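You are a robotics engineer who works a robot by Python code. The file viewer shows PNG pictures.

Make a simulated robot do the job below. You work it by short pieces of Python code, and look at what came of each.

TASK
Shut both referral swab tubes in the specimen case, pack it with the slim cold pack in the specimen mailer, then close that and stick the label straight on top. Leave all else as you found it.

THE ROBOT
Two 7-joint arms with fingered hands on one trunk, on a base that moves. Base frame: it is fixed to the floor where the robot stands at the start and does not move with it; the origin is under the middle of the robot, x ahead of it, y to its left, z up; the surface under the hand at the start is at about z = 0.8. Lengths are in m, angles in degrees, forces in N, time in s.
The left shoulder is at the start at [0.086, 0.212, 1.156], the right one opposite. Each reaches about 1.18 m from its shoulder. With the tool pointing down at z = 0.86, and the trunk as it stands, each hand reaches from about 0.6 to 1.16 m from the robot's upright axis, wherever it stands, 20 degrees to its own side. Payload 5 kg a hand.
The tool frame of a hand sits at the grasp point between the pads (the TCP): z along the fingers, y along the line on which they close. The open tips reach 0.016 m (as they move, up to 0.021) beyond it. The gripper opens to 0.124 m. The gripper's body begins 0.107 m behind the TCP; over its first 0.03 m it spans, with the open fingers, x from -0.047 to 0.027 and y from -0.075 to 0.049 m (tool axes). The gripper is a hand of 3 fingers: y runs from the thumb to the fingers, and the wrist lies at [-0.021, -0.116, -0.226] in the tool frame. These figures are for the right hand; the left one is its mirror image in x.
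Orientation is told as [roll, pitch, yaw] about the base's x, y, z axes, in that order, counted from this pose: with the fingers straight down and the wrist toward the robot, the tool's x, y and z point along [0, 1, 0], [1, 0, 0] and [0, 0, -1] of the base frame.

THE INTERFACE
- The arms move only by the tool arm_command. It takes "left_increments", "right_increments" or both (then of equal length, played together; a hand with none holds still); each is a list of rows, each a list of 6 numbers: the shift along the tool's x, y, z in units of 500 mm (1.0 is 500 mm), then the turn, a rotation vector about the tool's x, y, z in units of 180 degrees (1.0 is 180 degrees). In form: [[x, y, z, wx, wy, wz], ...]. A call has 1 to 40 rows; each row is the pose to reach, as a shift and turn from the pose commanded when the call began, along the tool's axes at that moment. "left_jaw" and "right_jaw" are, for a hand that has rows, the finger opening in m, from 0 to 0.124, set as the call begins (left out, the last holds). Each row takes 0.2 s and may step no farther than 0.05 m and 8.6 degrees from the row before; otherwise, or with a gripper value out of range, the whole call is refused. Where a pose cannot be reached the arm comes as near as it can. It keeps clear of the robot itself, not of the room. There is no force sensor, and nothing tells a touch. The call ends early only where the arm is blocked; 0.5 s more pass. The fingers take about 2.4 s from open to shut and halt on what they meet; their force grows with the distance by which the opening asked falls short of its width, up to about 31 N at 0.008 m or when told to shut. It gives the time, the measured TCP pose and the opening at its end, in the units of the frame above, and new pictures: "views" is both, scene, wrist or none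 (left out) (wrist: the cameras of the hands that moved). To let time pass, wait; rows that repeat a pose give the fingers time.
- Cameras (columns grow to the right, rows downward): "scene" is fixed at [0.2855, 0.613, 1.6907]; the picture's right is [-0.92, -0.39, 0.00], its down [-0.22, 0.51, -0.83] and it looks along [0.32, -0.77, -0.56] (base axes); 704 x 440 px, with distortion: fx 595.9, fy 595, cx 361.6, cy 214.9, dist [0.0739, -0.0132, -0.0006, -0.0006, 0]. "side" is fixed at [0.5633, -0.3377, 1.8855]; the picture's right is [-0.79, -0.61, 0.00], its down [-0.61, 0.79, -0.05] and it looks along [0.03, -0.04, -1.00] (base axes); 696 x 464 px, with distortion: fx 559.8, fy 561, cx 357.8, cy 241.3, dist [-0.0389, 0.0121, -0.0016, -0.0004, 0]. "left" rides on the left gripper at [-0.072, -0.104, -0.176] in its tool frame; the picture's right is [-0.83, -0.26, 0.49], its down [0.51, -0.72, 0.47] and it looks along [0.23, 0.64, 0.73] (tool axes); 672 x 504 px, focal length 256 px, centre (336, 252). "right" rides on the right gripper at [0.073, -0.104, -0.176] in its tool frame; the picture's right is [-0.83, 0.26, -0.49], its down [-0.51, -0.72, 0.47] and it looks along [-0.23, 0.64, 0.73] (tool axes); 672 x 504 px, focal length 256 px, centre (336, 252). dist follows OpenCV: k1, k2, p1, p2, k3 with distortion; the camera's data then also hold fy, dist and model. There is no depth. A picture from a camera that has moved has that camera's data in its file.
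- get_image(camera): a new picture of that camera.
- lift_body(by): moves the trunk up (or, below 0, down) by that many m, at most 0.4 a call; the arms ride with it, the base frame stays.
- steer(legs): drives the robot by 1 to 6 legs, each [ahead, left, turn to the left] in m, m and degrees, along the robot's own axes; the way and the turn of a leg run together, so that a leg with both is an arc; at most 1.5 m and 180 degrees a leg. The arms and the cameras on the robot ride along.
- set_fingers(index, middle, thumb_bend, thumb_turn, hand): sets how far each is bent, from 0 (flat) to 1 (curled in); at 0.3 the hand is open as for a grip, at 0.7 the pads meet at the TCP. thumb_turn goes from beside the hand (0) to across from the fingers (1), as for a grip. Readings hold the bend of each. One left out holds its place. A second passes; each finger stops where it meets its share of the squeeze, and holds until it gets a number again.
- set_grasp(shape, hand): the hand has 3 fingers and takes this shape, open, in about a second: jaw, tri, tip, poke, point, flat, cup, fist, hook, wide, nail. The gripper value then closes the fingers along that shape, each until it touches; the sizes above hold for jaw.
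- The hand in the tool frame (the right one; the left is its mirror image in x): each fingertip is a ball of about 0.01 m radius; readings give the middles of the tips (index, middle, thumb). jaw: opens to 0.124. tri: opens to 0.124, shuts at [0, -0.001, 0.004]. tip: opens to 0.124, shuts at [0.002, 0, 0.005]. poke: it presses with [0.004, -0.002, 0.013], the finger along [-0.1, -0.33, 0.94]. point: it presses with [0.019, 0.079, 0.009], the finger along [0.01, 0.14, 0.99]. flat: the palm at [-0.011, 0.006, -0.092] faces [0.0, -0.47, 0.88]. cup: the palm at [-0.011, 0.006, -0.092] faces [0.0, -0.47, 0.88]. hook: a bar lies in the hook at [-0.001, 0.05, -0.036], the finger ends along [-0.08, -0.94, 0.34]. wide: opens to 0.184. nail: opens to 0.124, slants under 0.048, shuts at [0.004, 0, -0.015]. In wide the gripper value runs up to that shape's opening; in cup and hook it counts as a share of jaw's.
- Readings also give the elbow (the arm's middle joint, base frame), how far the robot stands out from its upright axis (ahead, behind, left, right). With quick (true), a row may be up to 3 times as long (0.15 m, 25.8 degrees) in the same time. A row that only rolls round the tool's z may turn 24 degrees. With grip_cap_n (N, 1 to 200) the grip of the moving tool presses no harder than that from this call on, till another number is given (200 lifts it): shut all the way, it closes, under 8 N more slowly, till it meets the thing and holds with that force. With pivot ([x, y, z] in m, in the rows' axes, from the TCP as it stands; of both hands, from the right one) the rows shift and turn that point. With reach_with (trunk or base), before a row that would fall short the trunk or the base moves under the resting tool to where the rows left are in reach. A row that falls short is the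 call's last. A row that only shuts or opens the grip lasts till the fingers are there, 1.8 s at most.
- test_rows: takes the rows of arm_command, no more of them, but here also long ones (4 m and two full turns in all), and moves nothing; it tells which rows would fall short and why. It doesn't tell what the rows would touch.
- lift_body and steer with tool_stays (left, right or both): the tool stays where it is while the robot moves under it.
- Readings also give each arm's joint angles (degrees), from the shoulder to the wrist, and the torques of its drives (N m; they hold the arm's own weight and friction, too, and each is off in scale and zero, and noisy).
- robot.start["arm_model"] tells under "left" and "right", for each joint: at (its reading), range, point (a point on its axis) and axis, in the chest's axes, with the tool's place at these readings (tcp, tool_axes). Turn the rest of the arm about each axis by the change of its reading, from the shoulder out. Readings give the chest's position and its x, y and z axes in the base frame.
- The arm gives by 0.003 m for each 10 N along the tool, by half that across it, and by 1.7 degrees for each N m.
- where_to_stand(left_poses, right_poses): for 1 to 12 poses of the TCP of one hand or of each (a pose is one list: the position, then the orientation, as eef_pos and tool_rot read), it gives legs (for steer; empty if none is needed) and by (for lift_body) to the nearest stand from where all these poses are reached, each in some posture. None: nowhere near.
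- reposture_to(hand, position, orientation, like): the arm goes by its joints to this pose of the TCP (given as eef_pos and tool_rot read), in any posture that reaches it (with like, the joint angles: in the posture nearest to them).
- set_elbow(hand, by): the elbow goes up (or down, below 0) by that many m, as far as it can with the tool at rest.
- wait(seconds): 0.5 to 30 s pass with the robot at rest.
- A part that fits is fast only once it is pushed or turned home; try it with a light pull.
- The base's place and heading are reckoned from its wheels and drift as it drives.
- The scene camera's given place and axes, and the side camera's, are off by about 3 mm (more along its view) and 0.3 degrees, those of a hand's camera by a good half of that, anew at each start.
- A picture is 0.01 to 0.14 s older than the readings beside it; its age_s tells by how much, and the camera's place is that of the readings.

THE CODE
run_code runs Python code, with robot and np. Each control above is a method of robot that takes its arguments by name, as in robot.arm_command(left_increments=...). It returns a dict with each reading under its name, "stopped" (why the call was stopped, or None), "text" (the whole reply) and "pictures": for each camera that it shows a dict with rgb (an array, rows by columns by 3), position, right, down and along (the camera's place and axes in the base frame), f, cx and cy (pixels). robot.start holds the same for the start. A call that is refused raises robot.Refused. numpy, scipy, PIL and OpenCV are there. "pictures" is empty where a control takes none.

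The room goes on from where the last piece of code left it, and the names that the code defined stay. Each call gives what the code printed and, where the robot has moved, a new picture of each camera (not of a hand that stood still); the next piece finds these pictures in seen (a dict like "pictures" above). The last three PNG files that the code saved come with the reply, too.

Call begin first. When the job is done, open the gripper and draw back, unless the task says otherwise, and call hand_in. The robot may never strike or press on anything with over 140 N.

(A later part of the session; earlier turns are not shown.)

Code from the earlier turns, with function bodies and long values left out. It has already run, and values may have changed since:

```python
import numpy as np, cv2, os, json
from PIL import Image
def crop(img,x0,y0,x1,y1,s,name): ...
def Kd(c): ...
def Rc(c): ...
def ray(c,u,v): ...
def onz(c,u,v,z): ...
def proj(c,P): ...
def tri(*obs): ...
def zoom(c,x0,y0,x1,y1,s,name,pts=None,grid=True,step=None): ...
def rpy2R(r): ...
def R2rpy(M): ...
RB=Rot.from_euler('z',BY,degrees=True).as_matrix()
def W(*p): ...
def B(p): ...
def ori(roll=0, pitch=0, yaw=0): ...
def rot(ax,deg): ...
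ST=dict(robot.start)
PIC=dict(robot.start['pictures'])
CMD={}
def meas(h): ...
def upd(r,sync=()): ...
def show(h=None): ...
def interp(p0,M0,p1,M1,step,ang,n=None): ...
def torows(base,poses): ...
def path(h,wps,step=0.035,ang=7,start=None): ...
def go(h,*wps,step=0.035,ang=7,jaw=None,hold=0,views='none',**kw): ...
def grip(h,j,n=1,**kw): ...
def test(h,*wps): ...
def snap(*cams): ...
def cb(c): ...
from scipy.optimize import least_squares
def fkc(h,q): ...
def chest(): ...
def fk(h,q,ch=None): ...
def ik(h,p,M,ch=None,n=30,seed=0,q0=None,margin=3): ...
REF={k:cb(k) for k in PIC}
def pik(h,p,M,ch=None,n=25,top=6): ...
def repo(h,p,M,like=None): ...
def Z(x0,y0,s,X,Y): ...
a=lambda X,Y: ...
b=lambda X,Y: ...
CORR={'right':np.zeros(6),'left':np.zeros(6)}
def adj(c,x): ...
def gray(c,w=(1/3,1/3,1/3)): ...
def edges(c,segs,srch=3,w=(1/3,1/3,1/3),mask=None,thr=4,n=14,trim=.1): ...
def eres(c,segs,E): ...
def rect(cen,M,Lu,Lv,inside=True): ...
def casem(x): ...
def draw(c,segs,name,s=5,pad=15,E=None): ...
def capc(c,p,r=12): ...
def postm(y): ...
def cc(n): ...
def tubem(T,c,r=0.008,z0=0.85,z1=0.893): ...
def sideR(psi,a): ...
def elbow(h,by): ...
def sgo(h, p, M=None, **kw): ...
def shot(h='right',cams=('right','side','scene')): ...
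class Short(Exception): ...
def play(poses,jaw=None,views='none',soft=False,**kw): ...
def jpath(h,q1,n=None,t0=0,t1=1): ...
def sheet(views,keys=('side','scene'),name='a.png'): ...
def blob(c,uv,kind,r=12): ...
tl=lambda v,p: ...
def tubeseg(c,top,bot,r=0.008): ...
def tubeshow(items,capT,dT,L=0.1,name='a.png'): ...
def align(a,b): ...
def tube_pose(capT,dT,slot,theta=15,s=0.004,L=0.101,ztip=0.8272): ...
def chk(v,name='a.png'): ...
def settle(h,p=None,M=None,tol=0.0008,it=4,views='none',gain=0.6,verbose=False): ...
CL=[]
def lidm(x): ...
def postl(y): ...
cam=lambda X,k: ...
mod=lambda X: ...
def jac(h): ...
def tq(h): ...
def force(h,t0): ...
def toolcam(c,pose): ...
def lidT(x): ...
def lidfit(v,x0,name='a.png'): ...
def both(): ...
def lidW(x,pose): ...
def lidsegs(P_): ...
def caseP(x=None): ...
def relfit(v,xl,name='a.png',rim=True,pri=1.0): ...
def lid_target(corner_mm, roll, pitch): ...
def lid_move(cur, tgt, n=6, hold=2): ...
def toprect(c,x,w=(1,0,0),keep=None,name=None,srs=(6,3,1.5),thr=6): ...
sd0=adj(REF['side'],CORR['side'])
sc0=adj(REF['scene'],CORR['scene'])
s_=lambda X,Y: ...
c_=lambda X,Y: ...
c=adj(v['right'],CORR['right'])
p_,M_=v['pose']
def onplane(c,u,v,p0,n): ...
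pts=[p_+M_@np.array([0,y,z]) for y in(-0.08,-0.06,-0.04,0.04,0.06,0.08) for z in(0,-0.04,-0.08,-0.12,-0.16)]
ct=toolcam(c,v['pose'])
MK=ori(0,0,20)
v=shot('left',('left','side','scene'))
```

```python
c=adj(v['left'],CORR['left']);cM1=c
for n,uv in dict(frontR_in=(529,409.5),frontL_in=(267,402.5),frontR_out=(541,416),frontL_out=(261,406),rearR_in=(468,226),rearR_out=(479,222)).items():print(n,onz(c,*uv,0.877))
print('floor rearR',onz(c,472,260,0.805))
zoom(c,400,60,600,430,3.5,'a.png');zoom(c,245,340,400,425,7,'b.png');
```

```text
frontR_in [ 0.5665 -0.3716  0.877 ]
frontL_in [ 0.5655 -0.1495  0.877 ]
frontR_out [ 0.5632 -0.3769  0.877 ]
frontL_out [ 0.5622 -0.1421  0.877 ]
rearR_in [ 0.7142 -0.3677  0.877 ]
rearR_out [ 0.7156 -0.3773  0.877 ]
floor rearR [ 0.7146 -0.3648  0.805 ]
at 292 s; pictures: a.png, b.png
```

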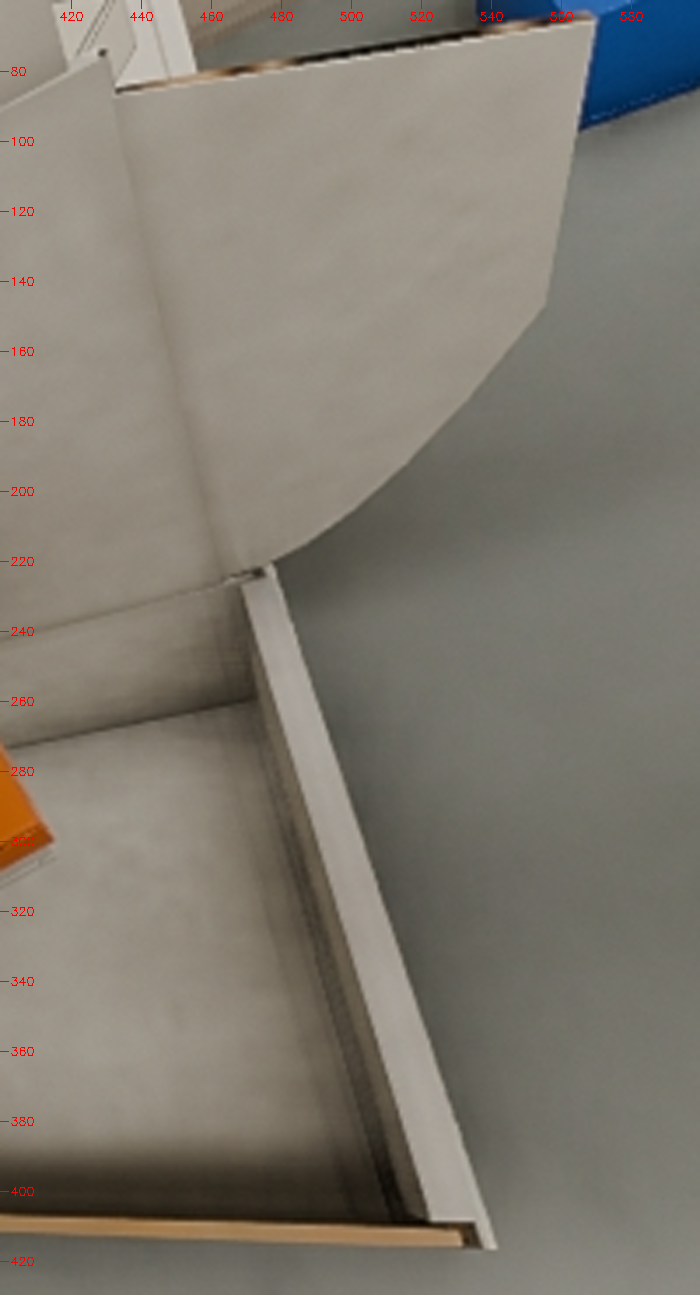

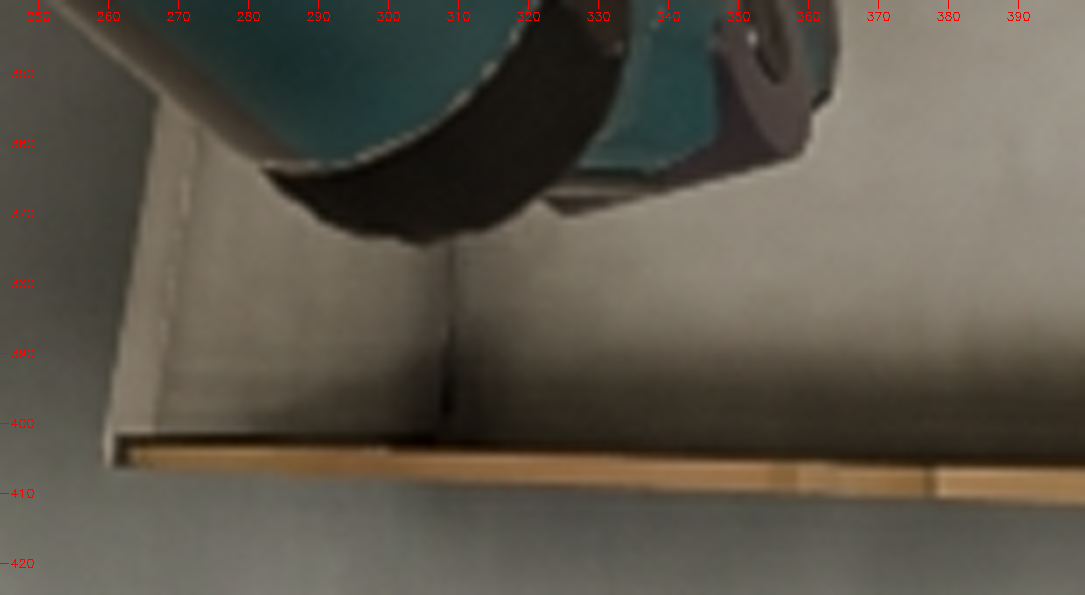

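```python
pk=np.array([0.639,-0.259,0.0])
go('left',(pk+[0,0,0.90],MK),step=0.02,hold=1);show('left')
go('left',(pk+[0,0,0.842],MK),step=0.012,hold=2,views='wrist');show('left');t0=tq('left')
for z in(0.837,0.834,0.832,0.830):
    go('left',(pk+[0,0,z],MK),hold=1);F=force('left',t0);print(z,meas('left')[0],F.round(1))
    if meas('left')[0][2]<0.8308 or F[2]>4:break
grip('left',0.058,n=2,views='wrist');zoom(PIC['left'],240,180,560,430,3.5,'a.png')
go('left',(pk+[-0.002,0,0.93],MK),step=0.015,hold=1)
```

```text
left p [ 0.6386 -0.26    0.8976] rpy [ 0.   0.2 19.9] err [-0.4 -1.  -2.4] open 0.0471 q [97.0, 25.0, -92.2, 114.7, 37.8, -100.3, 107.5] elb [0.49 0.16 1.15]
left p [ 0.64   -0.2602  0.8398] rpy [ 0.   0.2 19.9] err [ 1.  -1.2 -2.2] open 0.0471 q [93.9, 24.5, -95.5, 111.9, 33.6, -96.7, 108.9] elb [0.48 0.16 1.12]
0.837 [ 0.6398 -0.2604  0.834 ] [ 0.1 -0.2 -1.4]
0.834 [ 0.6387 -0.2602  0.8299] [-2.2 -0.3  1.8]
at 299 s; pictures: scene, left, side, a.png
```

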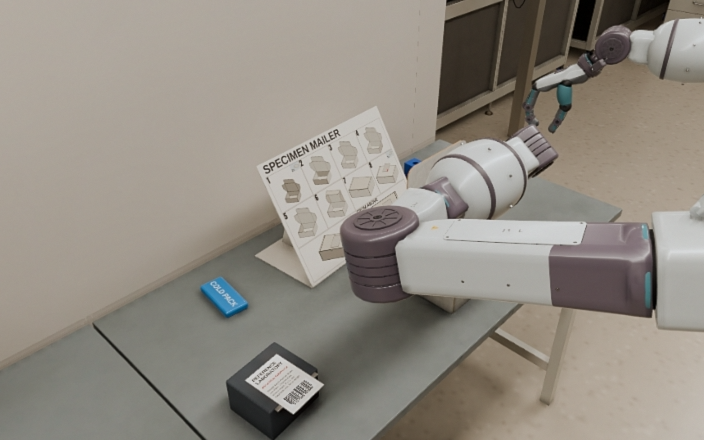

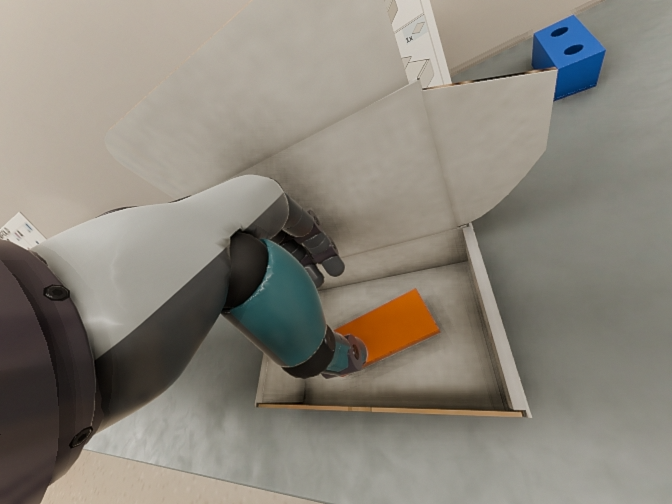

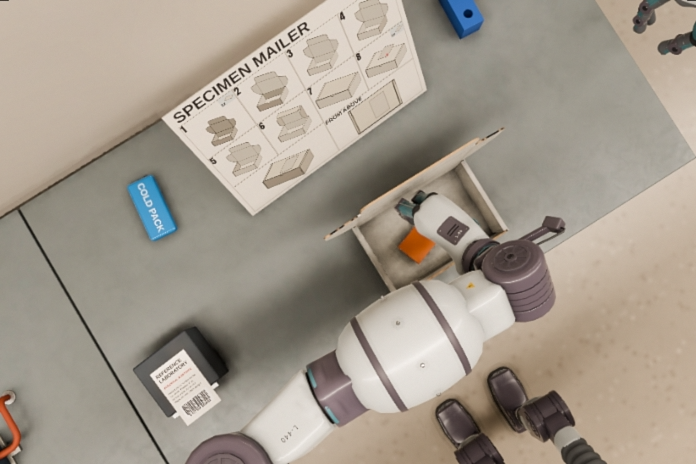

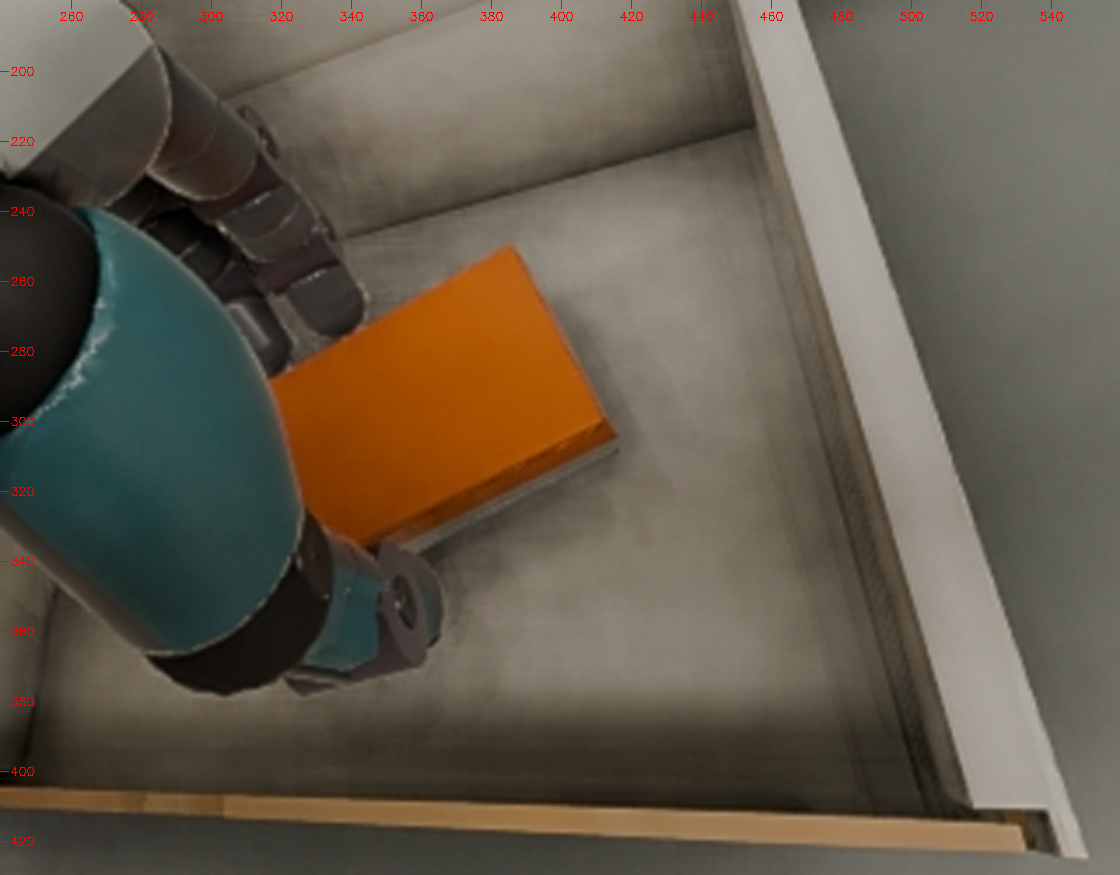

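```python
M0=ori(0,0,0)
wp=[([0.58,-0.258,0.93],M0),([0.514,-0.258,0.93],M0),([0.514,-0.258,0.83],M0),([0.578,-0.262,0.83],M0)]
test('left',*wp)
go('left',*wp[:2],jaw=0.124,step=0.02,hold=3);show('left')
go('left',([0.514,-0.258,0.885],M0),step=0.015,hold=2,views='wrist');show('left');print(ST['left_fingertips'])
zoom(PIC['left'],240,150,560,430,3.5,'a.png')
```

```text
every row is in reach
left fingertips at the last pose, as now bent (base frame): [[0.478, -0.474, 0.822], [0.487, -0.452, 0.822], [0.408, -0.438, 0.824]]
left p [ 0.5155 -0.2581  0.9272] rpy [ 0.1  0.3 -0.1] err [ 1.5 -0.1 -2.8] open 0.1224 q [98.7, 29.7, -95.0, 134.1, 36.2, -99.0, 101.8] elb [0.48 0.2  1.16]
left p [ 0.5152 -0.2616  0.8817] rpy [ 0.2  0.3 -0.1] err [ 1.2 -3.6 -3.3] open 0.1224 q [95.6, 29.4, -98.4, 131.7, 30.9, -96.6, 102.3] elb [0.47 0.2  1.14]
[[-0.008, 0.0707, 0.004], [0.0147, 0.0717, 0.005], [-0.0001, -0.0727, 0.0011]]
at 302 s; pictures: scene, left, side, a.png
```

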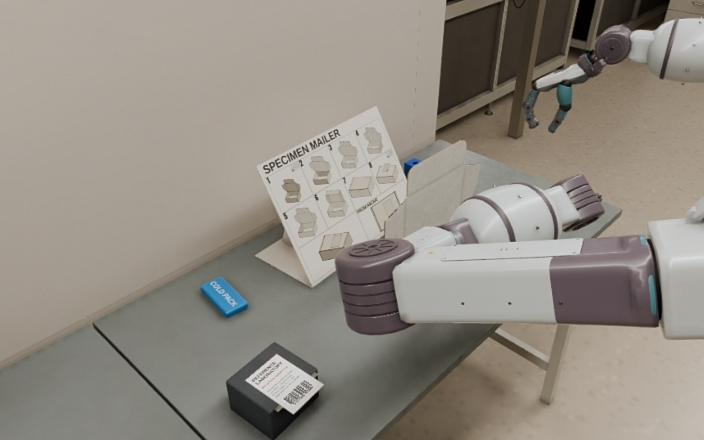

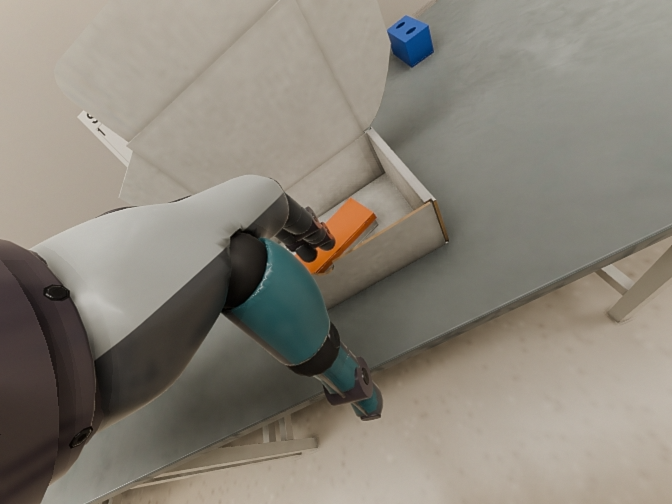

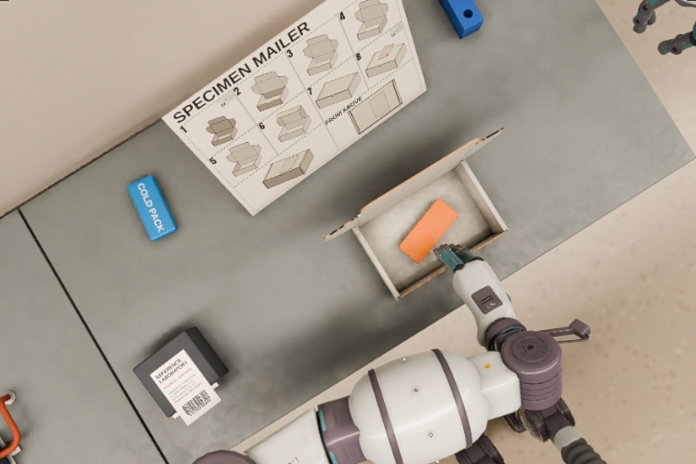

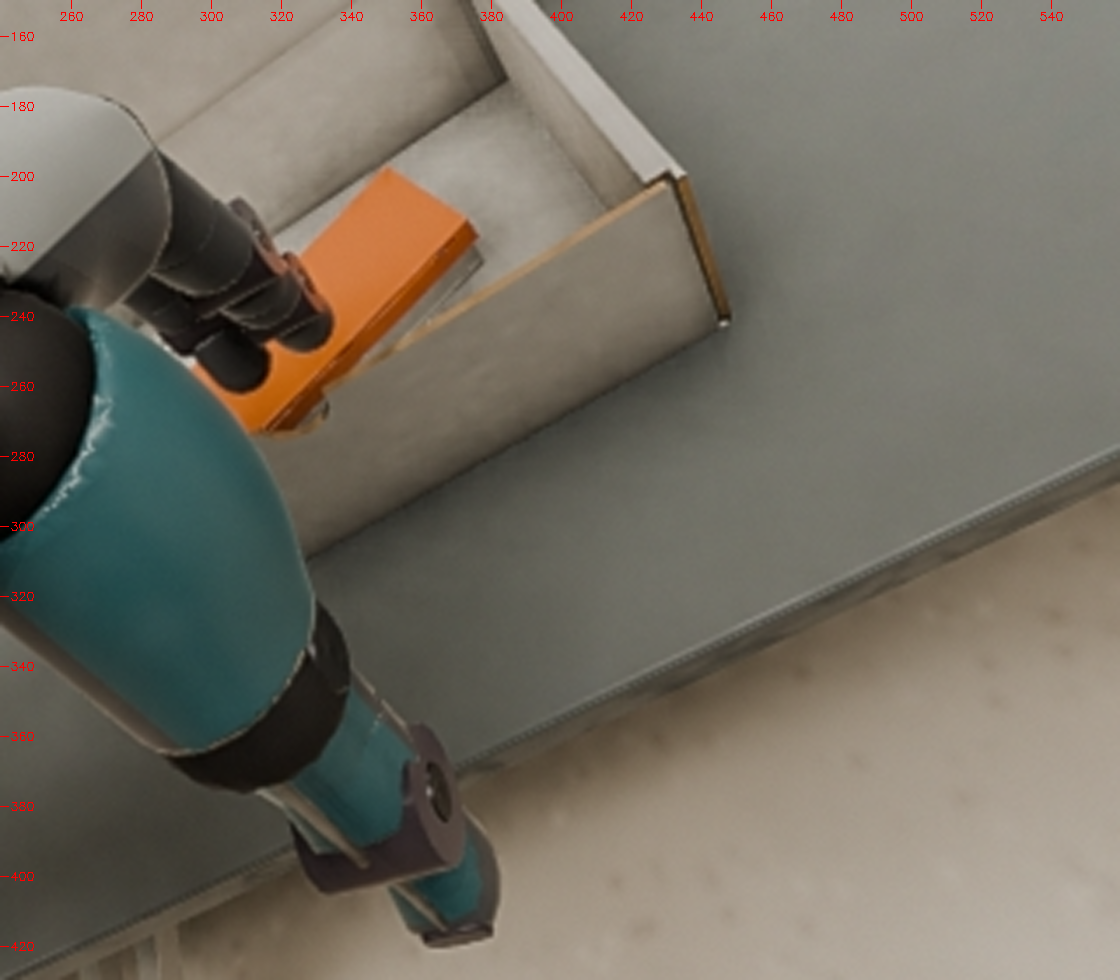

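```python
go('left',([0.514,-0.258,0.85],M0),([0.517,-0.258,0.833],M0),step=0.01,hold=1)
go('left',([0.566,-0.26,0.831],M0),step=0.007,hold=2)
v=shot('left',('left','side'));show('left')
c=adj(v['side'],CORR['side'])
zoom(c,370,160,500,290,7,'a.png');zoom(v['left'],240,130,480,330,4,'b.png');
```

```text
left p [ 0.565  -0.2613  0.8294] rpy [ 0.2  0.3 -0.1] err [-1.  -1.3 -1.6] open 0.124 q [93.6, 29.6, -100.4, 123.0, 27.7, -88.4, 99.2] elb [0.47 0.2  1.12]
at 307 s; pictures: scene, left, side, a.png, b.png
```

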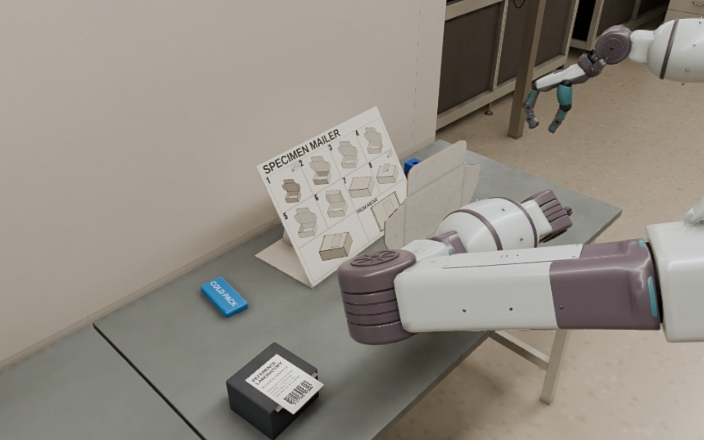

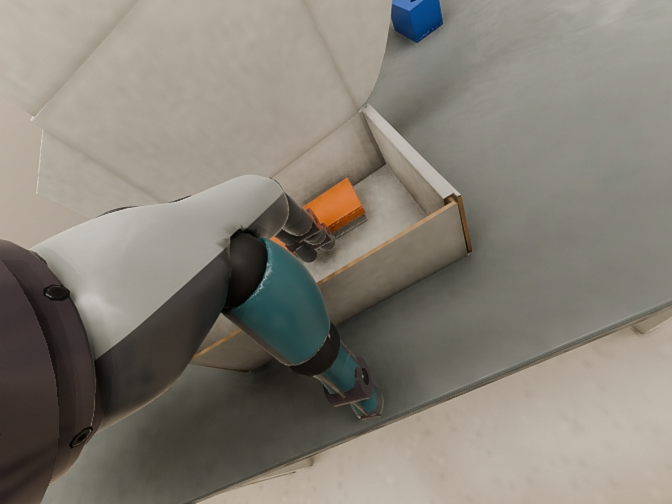

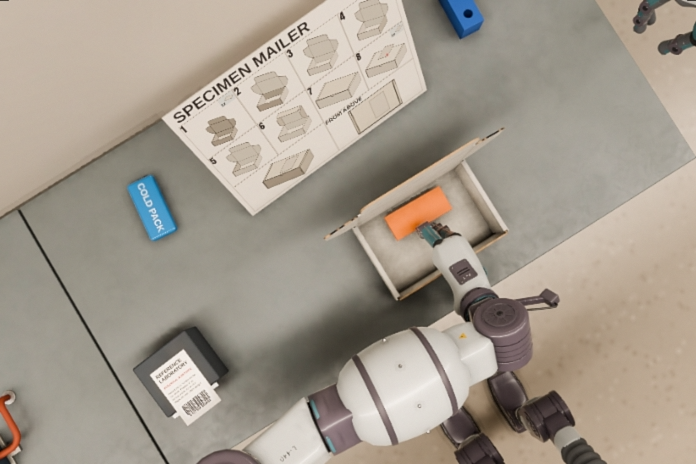

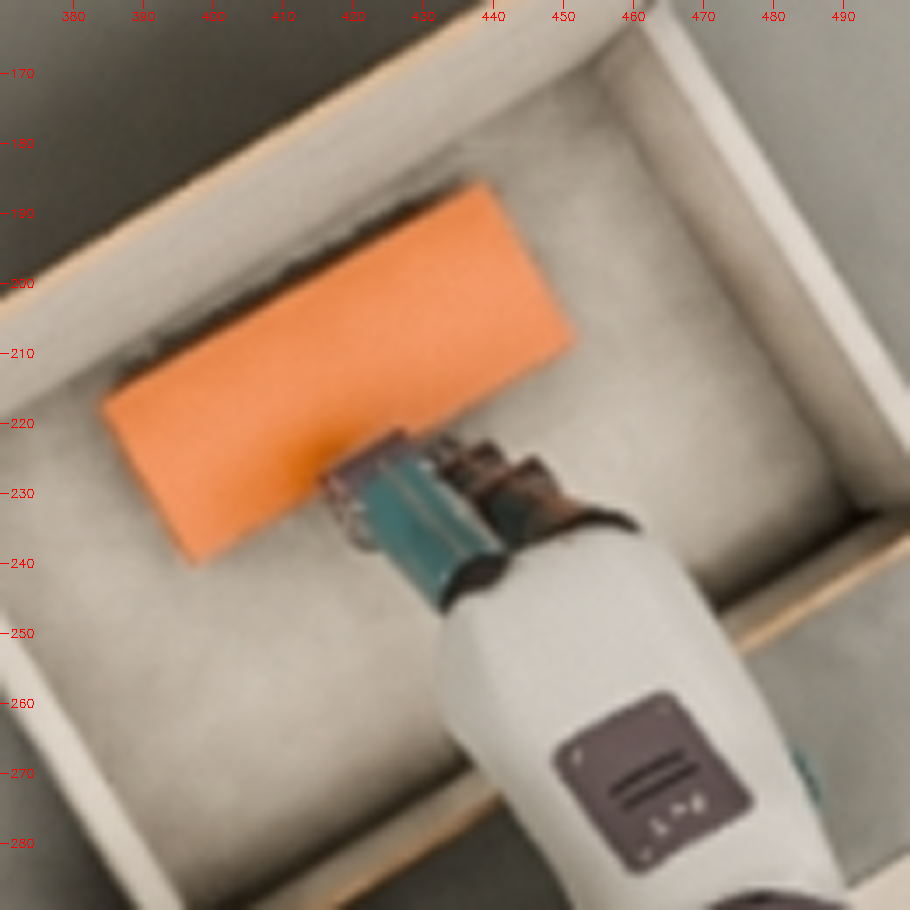

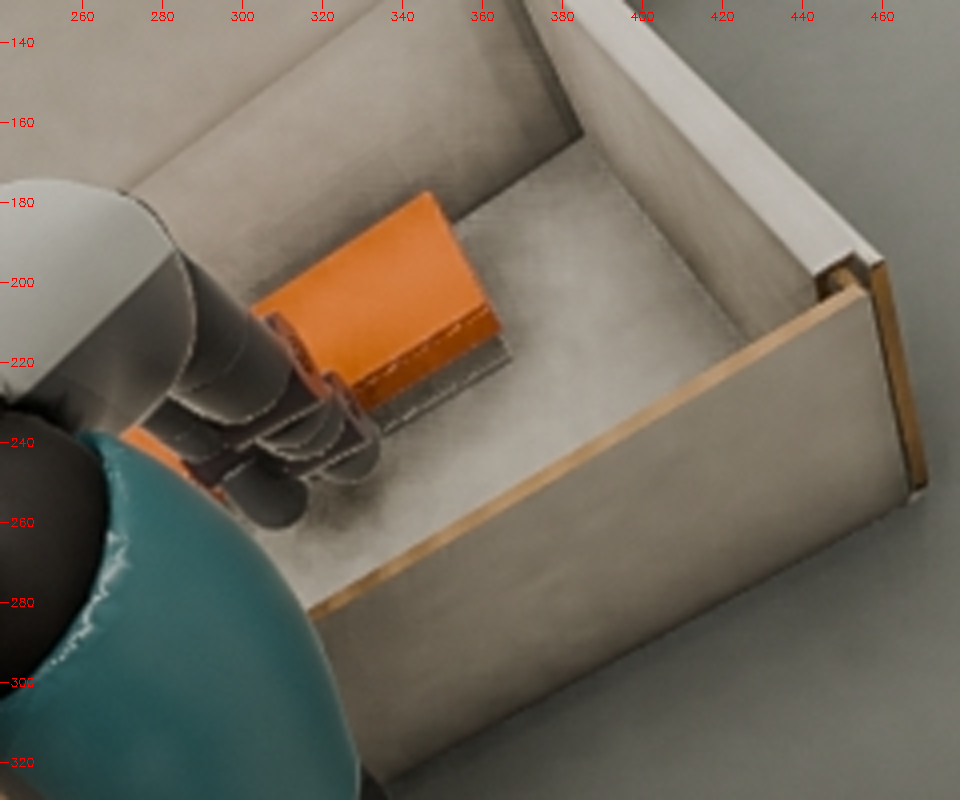

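```python
go('left',([0.5745,-0.26,0.831],M0),step=0.004,hold=2)
go('left',([0.562,-0.26,0.835],M0),([0.555,-0.26,0.94],M0),step=0.015)
go('left',([0.56,-0.05,0.97],M0),([0.70,0.12,0.98],M0),([0.90,0.22,0.93],ori(0,5,-5)),hold=2);show('left')
v=shot('left',('left','side','scene'));cP1=adj(v['left'],CORR['left'])
go('left',([0.94,0.24,0.92],ori(0,10,-40)),hold=2);v2=shot('left',('left',));cP2=adj(v2['left'],CORR['left'])
zoom(cP1,340,180,480,320,7,'a.png');zoom(cP2,330,200,490,360,6,'b.png');
```

```text
left p [0.903  0.2169 0.9265] rpy [-0.2  5.3 -5. ] err [ 3.  -3.1 -3.5] open 0.1231 q [104.9, 51.6, -90.3, 69.0, 79.2, -50.6, 16.1] elb [0.38 0.34 1.23]
at 319 s; pictures: scene, left, side, a.png, b.png
```

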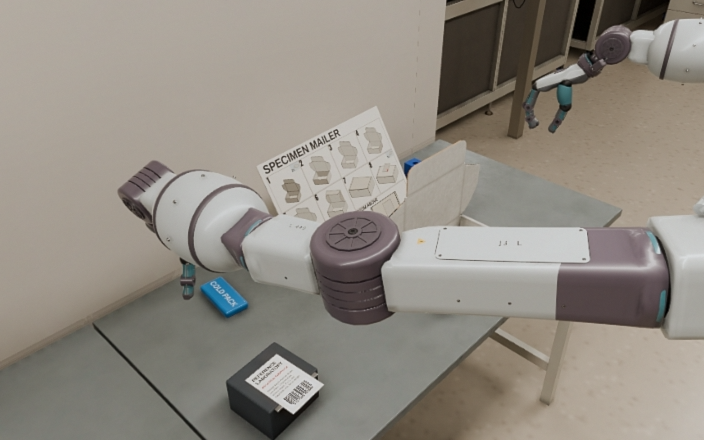

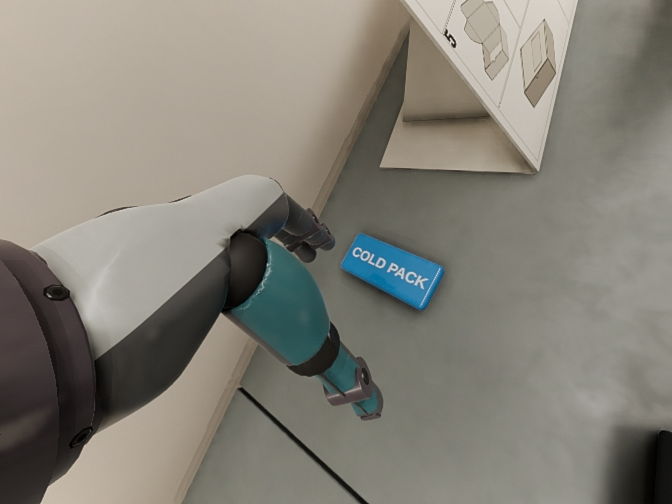

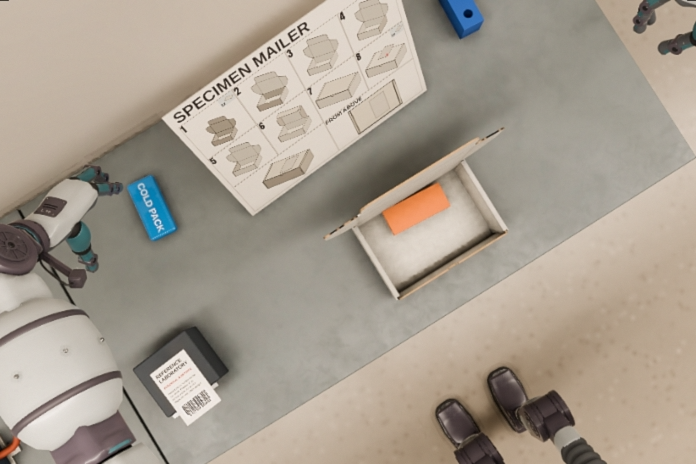

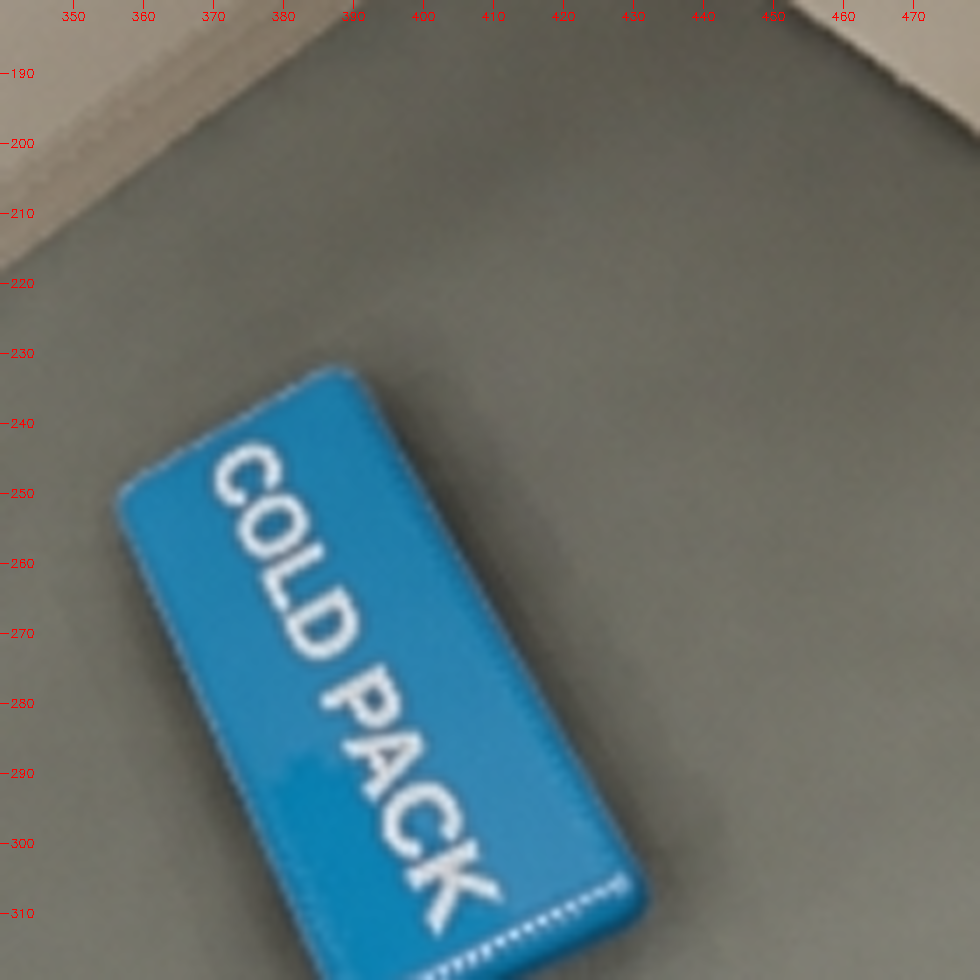

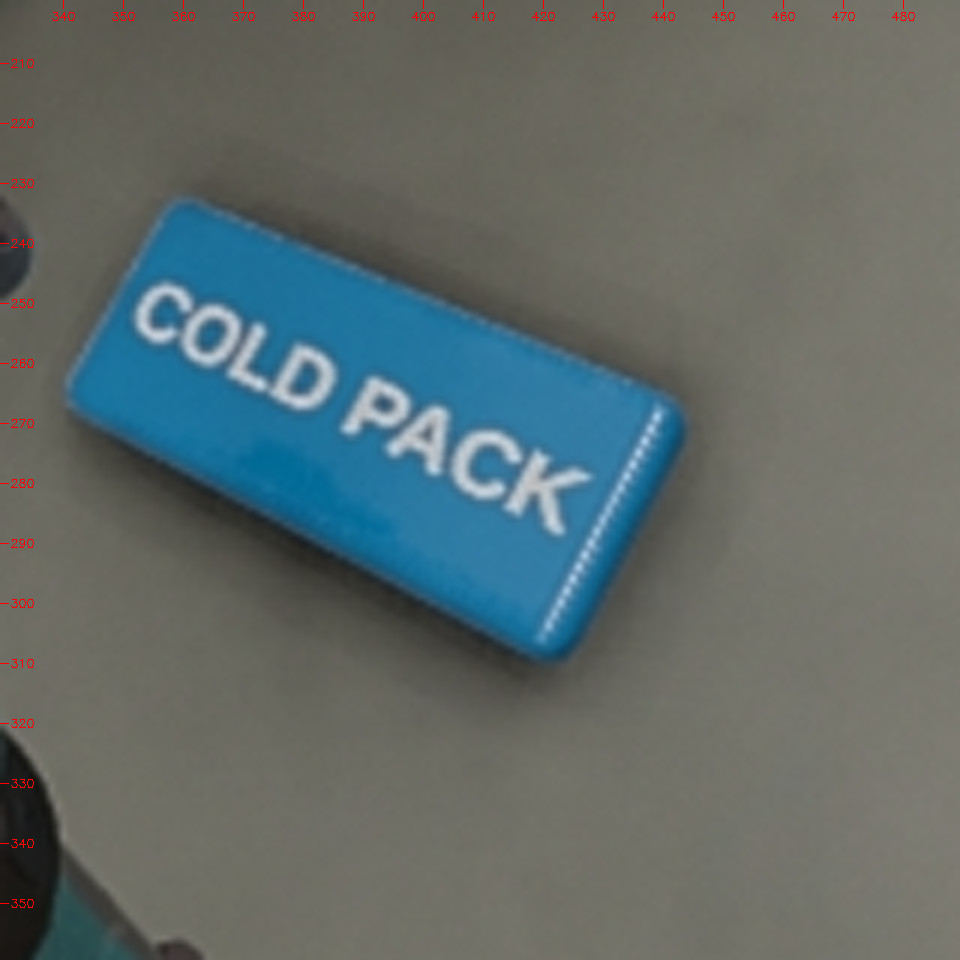

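```python
DIRS=np.array([[np.cos(t),np.sin(t)] for t in np.linspace(0,2*np.pi,72,endpoint=False)])
def silh(c,p0,fn,r=70):
    im=c['rgb'].astype(np.float32);f=cv2.resize(fn(im),None,fx=4,fy=4,interpolation=cv2.INTER_CUBIC)
    u,v=proj(c,p0)[0];ref=np.percentile(f[int(v*4)-24:int(v*4)+24,int(u*4)-24:int(u*4)+24],80)
    m=(f>ref*.45).astype(np.uint8);m=cv2.morphologyEx(m,cv2.MORPH_CLOSE,np.ones((15,15)))
    cs,_=cv2.findContours(m,cv2.RETR_EXTERNAL,cv2.CHAIN_APPROX_NONE)
    cn=max(cs,key=lambda k:cv2.pointPolygonTest(k,(float(u*4),float(v*4)),True))[:,0,:]
    return (cn+.5)/4-.5
sph=np.array([[np.cos(a)*np.cos(b),np.sin(a)*np.cos(b),np.sin(b)] for a in np.linspace(0,2*np.pi,16,endpoint=False) for b in np.linspace(-np.pi/2,np.pi/2,9)])
def packpts(x,z0=0.8015):
    cu,cv_,yaw,L_,W_,H_,r=x;M=rot('z',yaw)
    cs=np.array([[a*(L_/2-r),b*(W_/2-r),H_/2+d*(H_/2-r)] for a in(-1,1) for b in(-1,1) for d in(-1,1)])
    return (cs[:,None]+sph[None]*r).reshape(-1,3)@M.T+[cu,cv_,z0]
VS=[cP1,cP2]+[adj(CL[k],CORR['left']) for k in(0,4,5)]+[adj(v['scene'],CORR['scene']) if False else adj(REF['left'],CORR['left'])][:0]
sup=[(silh(c,[0.955,0.175,0.815],lambda im:im[...,2]-im[...,0])@DIRS.T).max(0) for c in VS]
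f=lambda x:np.concatenate([(proj(c,packpts(x))@DIRS.T).max(0)-s_ for c,s_ in zip(VS,sup)])
s=least_squares(f,[0.955,0.175,-4,0.115,0.055,0.015,0.004],x_scale=[1e-3,1e-3,1,1e-3,1e-3,1e-3,1e-3],loss='soft_l1');PK=s.x;print(PK,np.abs(s.fun).reshape(len(VS),-1).mean(1))
print('wall',onz(cP1,*Z(340,180,7,0,275),0.8015),onz(cP1,*Z(340,180,7,345,0),0.8015))
```

```text
[ 0.9527  0.1745 -5.6437  0.12    0.0548  0.0152  0.0063] [0.2495 0.2125 0.3315 0.5087 0.1362]
wall [1.0918 0.1924 0.8015] [1.0968 0.0931 0.8015]
at 319 s; pictures: none, as the robot has not moved
```

```python
r=upd(robot.set_grasp(shape='wide',hand='left'));print(ST['left_fingertips'],ST['left_opening'])
MPk=ori(0,0,PK[2])
go('left',([PK[0],PK[1],0.87],MPk),jaw=0.138,hold=3,grip_cap_n=200);show('left');print(ST['left_fingertips'],ST['left_bend'])
```

```text
[[-0.0078, 0.0998, -0.0174], [0.015, 0.101, -0.017], [0.0014, -0.1025, -0.0188]] 0.1761
left p [0.9541 0.1723 0.8661] rpy [-0.3  0.1 -6. ] err [ 1.5 -2.2 -3.9] open 0.1396 q [101.5, 44.1, -92.9, 61.2, 77.3, -40.0, 17.5] elb [0.42 0.3  1.2 ]
[[-0.0083, 0.0777, 0.0], [0.014, 0.0779, 0.0015], [0.0, -0.0788, -0.0024]] [0.29, 0.27, 0.17, 0.97]
at 322 s; pictures: scene, left, side
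```

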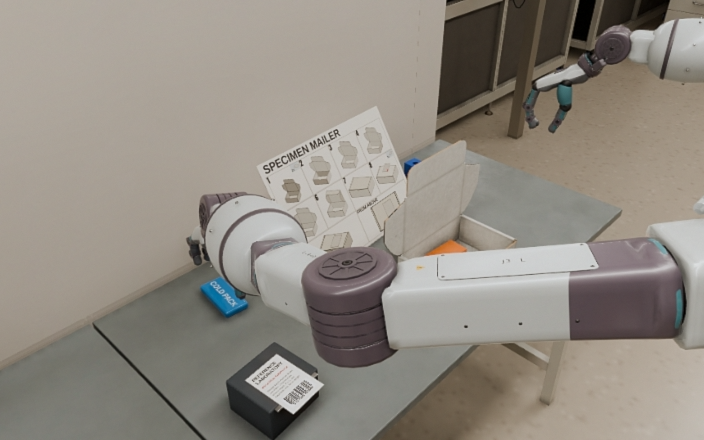

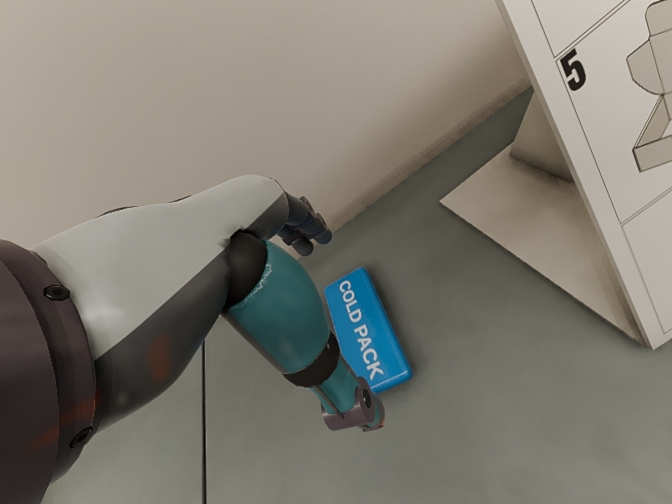

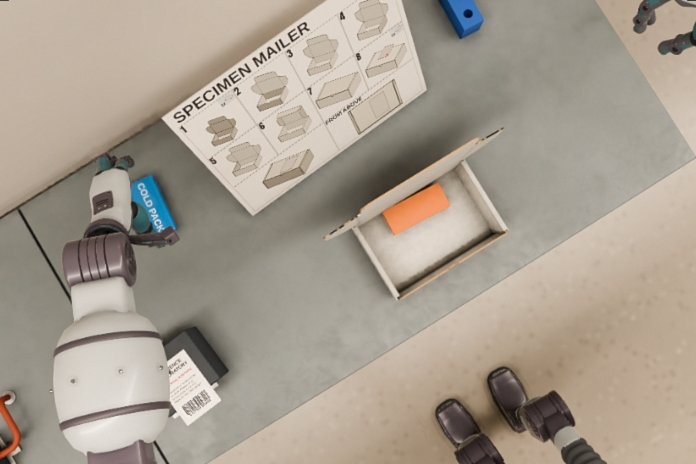

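```python
MPk=ori(0,0,PK[2])@rot('x',-1.2)
sgo('left',[PK[0],PK[1],0.832],MPk,jaw=0.131,step=0.012);print(ST['left_fingertips'],ST['left_opening'])
b0=CMD['left'][0].copy();dz=b0[2]-meas('left')[0][2]
go('left',([b0[0],b0[1],0.820+dz],None),step=0.004,hold=2);t0=tq('left');print(meas('left')[0])
for z in(0.817,0.8155,0.814,0.8125):
    go('left',([b0[0],b0[1],z+dz],None),hold=2);F=force('left',t0);print(z,meas('left')[0],F.round(1))
    if F[2]>2.5:break
grip('left',0.0,n=3,grip_cap_n=8);print(ST['left_opening'],ST['left_fingertips'],force('left',t0))
v1=shot('left',('left',))
go('left',(CMD['left'][0]+[0,0,0.025],None),step=0.005,hold=2);print(ST['left_opening'],ST['left_fingertips'])
v2=shot('left',('left',));upd(robot.wait(seconds=3));v3=shot('left',('left','scene'));print(ST['left_opening'],ST['left_fingertips'])
Image.fromarray(np.hstack([zoom(v['left'],280,200,420,440,3.5,None) for v in(v1,v2,v3)])).save('a.png')
```

```text
left at [0.9529 0.1729 0.8314] off [ 0.3 -1.6 -0.6] deg 0.32 elb [0.42 0.29 1.18] q [99.0, 43.5, -93.4, 59.6, 76.6, -36.0, 17.6]
[[-0.009, 0.0755, 0.0021], [0.0147, 0.0746, 0.0033], [0.0004, -0.076, 0.0001]] 0.1313
[0.9525 0.1739 0.8191]
0.817 [0.953  0.1756 0.8173] [ 0.5 -0.5 -0.1]
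0.8155 [0.9526 0.1753 0.8144] [ 1.3  0.2 -0.8]
0.814 [0.9526 0.1757 0.8136] [ 1.7 -0.2 -1.3]
0.8125 [0.9533 0.176  0.8122] [-0.3 -0.6 -0.3]
0.1142 [[-0.0077, 0.0598, 0.0076], [0.0158, 0.0627, 0.0038], [-0.0001, -0.0655, 0.0033]] [4.1388 1.0717 1.2487]
0.0955 [[-0.008, 0.067, 0.0055], [0.0159, 0.0291, 0.0044], [-0.0005, -0.0679, 0.0029]]
0.0358 [[-0.0089, 0.0647, 0.0063], [0.0161, 0.0065, 0.0051], [-0.0004, -0.0161, 0.0038]]
at 342 s; pictures: scene, left, side, a.png
```

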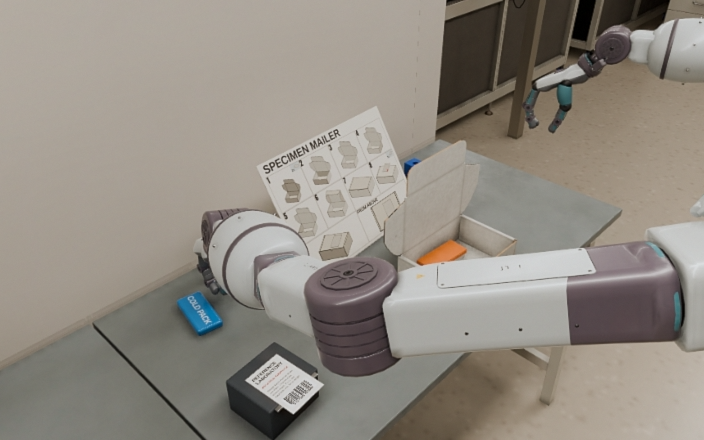

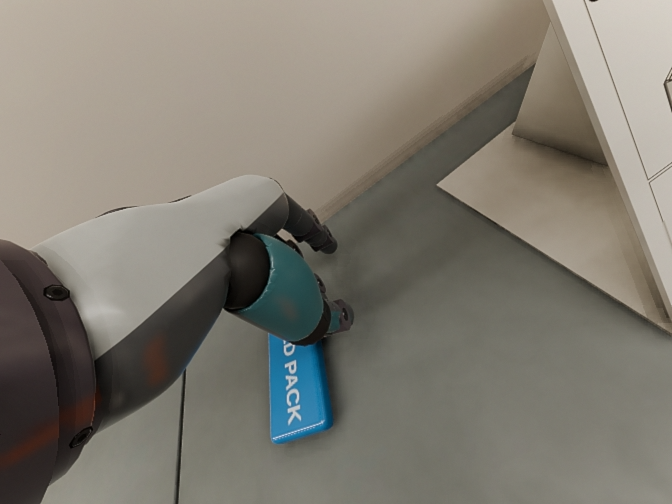

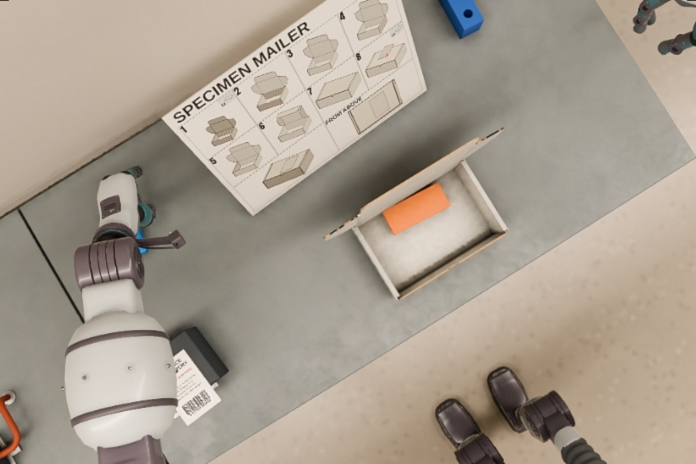

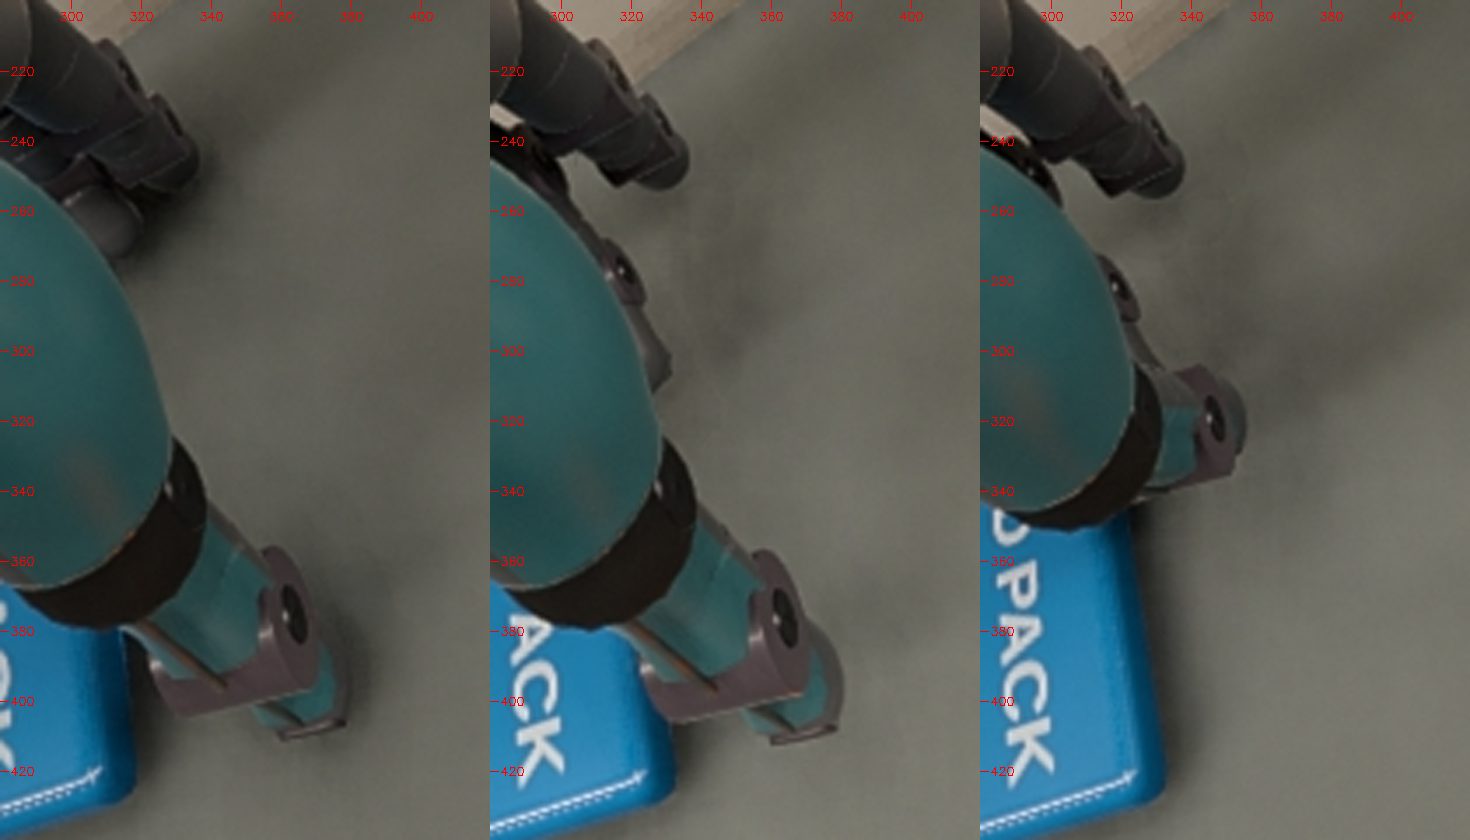

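```python
go('left',([0.93,0.20,0.90],None),step=0.02)
r=upd(robot.set_grasp(shape='jaw',hand='left'));print(ST['left_fingertips'],ST['left_opening'])
go('left',([0.88,0.30,0.93],ori(0,5,-5)),jaw=0.124,hold=2,grip_cap_n=200);va=shot('left',('left',))
go('left',([0.92,0.31,0.92],ori(0,10,-35)),hold=2);vb=shot('left',('left',))
VS=[adj(q['left'],CORR['left']) for q in(va,vb)]
def packfit(VS,x0):
    sup=[(silh(c,[x0[0],x0[1],0.815],lambda im:im[...,2]-im[...,0])@DIRS.T).max(0) for c in VS]
    f=lambda x:np.concatenate([(proj(c,packpts(np.r_[x,PK[3:]]))@DIRS.T).max(0)-s_ for c,s_ in zip(VS,sup)])
    s=least_squares(f,x0,x_scale=[1e-3,1e-3,1],loss='soft_l1');print(s.x,np.abs(s.fun).reshape(len(VS),-1).mean(1));return s.x
print(onz(adj(v3['left'],CORR['left']),297,385,0.816))
PK2=packfit(VS,[0.92,0.235,5])
```

```text
[[-0.0084, 0.065, 0.0066], [0.015, 0.0665, 0.0057], [-0.0007, -0.0684, 0.0035]] 0.1177
[0.9223 0.2406 0.816 ]
[  0.9469   0.24   -10.1427] [0.4061 0.3932]
at 352 s; pictures: scene, left, side
```

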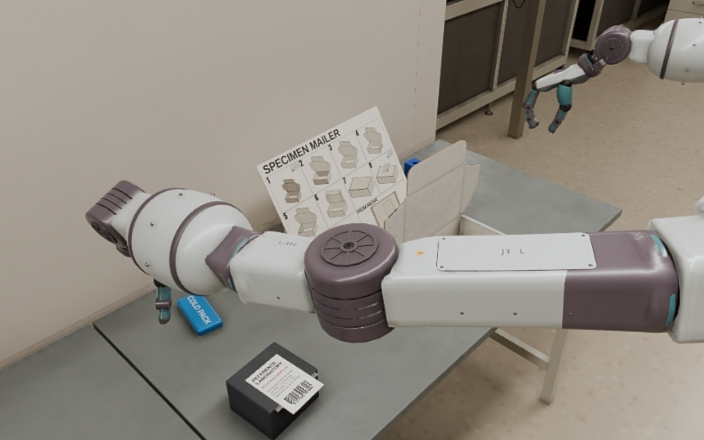

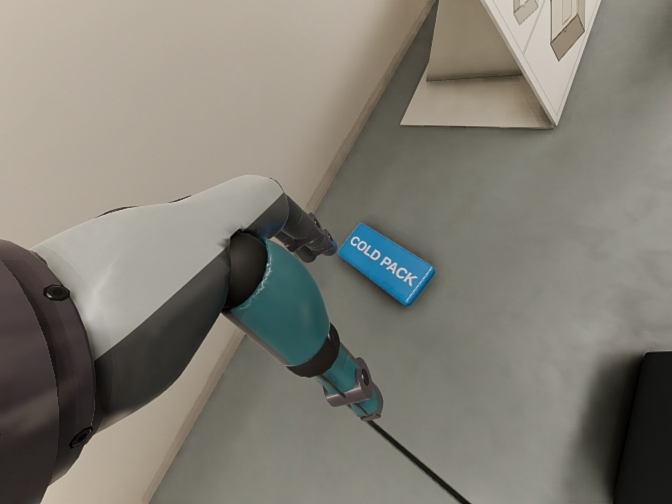

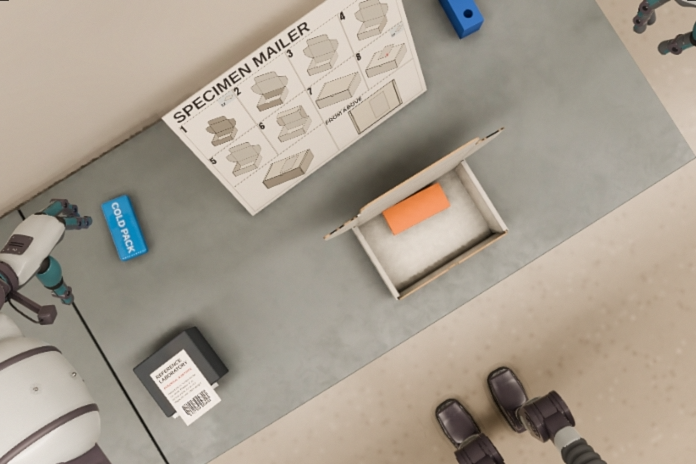

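```python
for yw in(PK2[2]-90,PK2[2]+90):
    print(yw);pik('left',[PK2[0]-0.0,PK2[1],0.817],ori(0,0,yw),top=3)
r=robot.where_to_stand(left_poses=[list(map(float,W([PK2[0],PK2[1],0.817])))+list(map(float,R2rpy(RB@ori(0,0,PK2[2]-90))))]);print(r['text'])
```

```text
-100.14271905866775
79.85728094133225
   [100.  28. -96.  41.  54. -78. 103.] margin 37 elb [0.49 0.19 1.17]
   [  97.   28.  -87.   41. -133.   80.  -79.] margin 31 elb [0.48 0.19 1.16]
   [ 107.   27. -117.   41.   70.  -72.  106.] margin 30 elb [0.5  0.18 1.21]
legs: [[0.3, 0.075, 0.0]]
by: 0.0
at 352 s; pictures: scene, side
```

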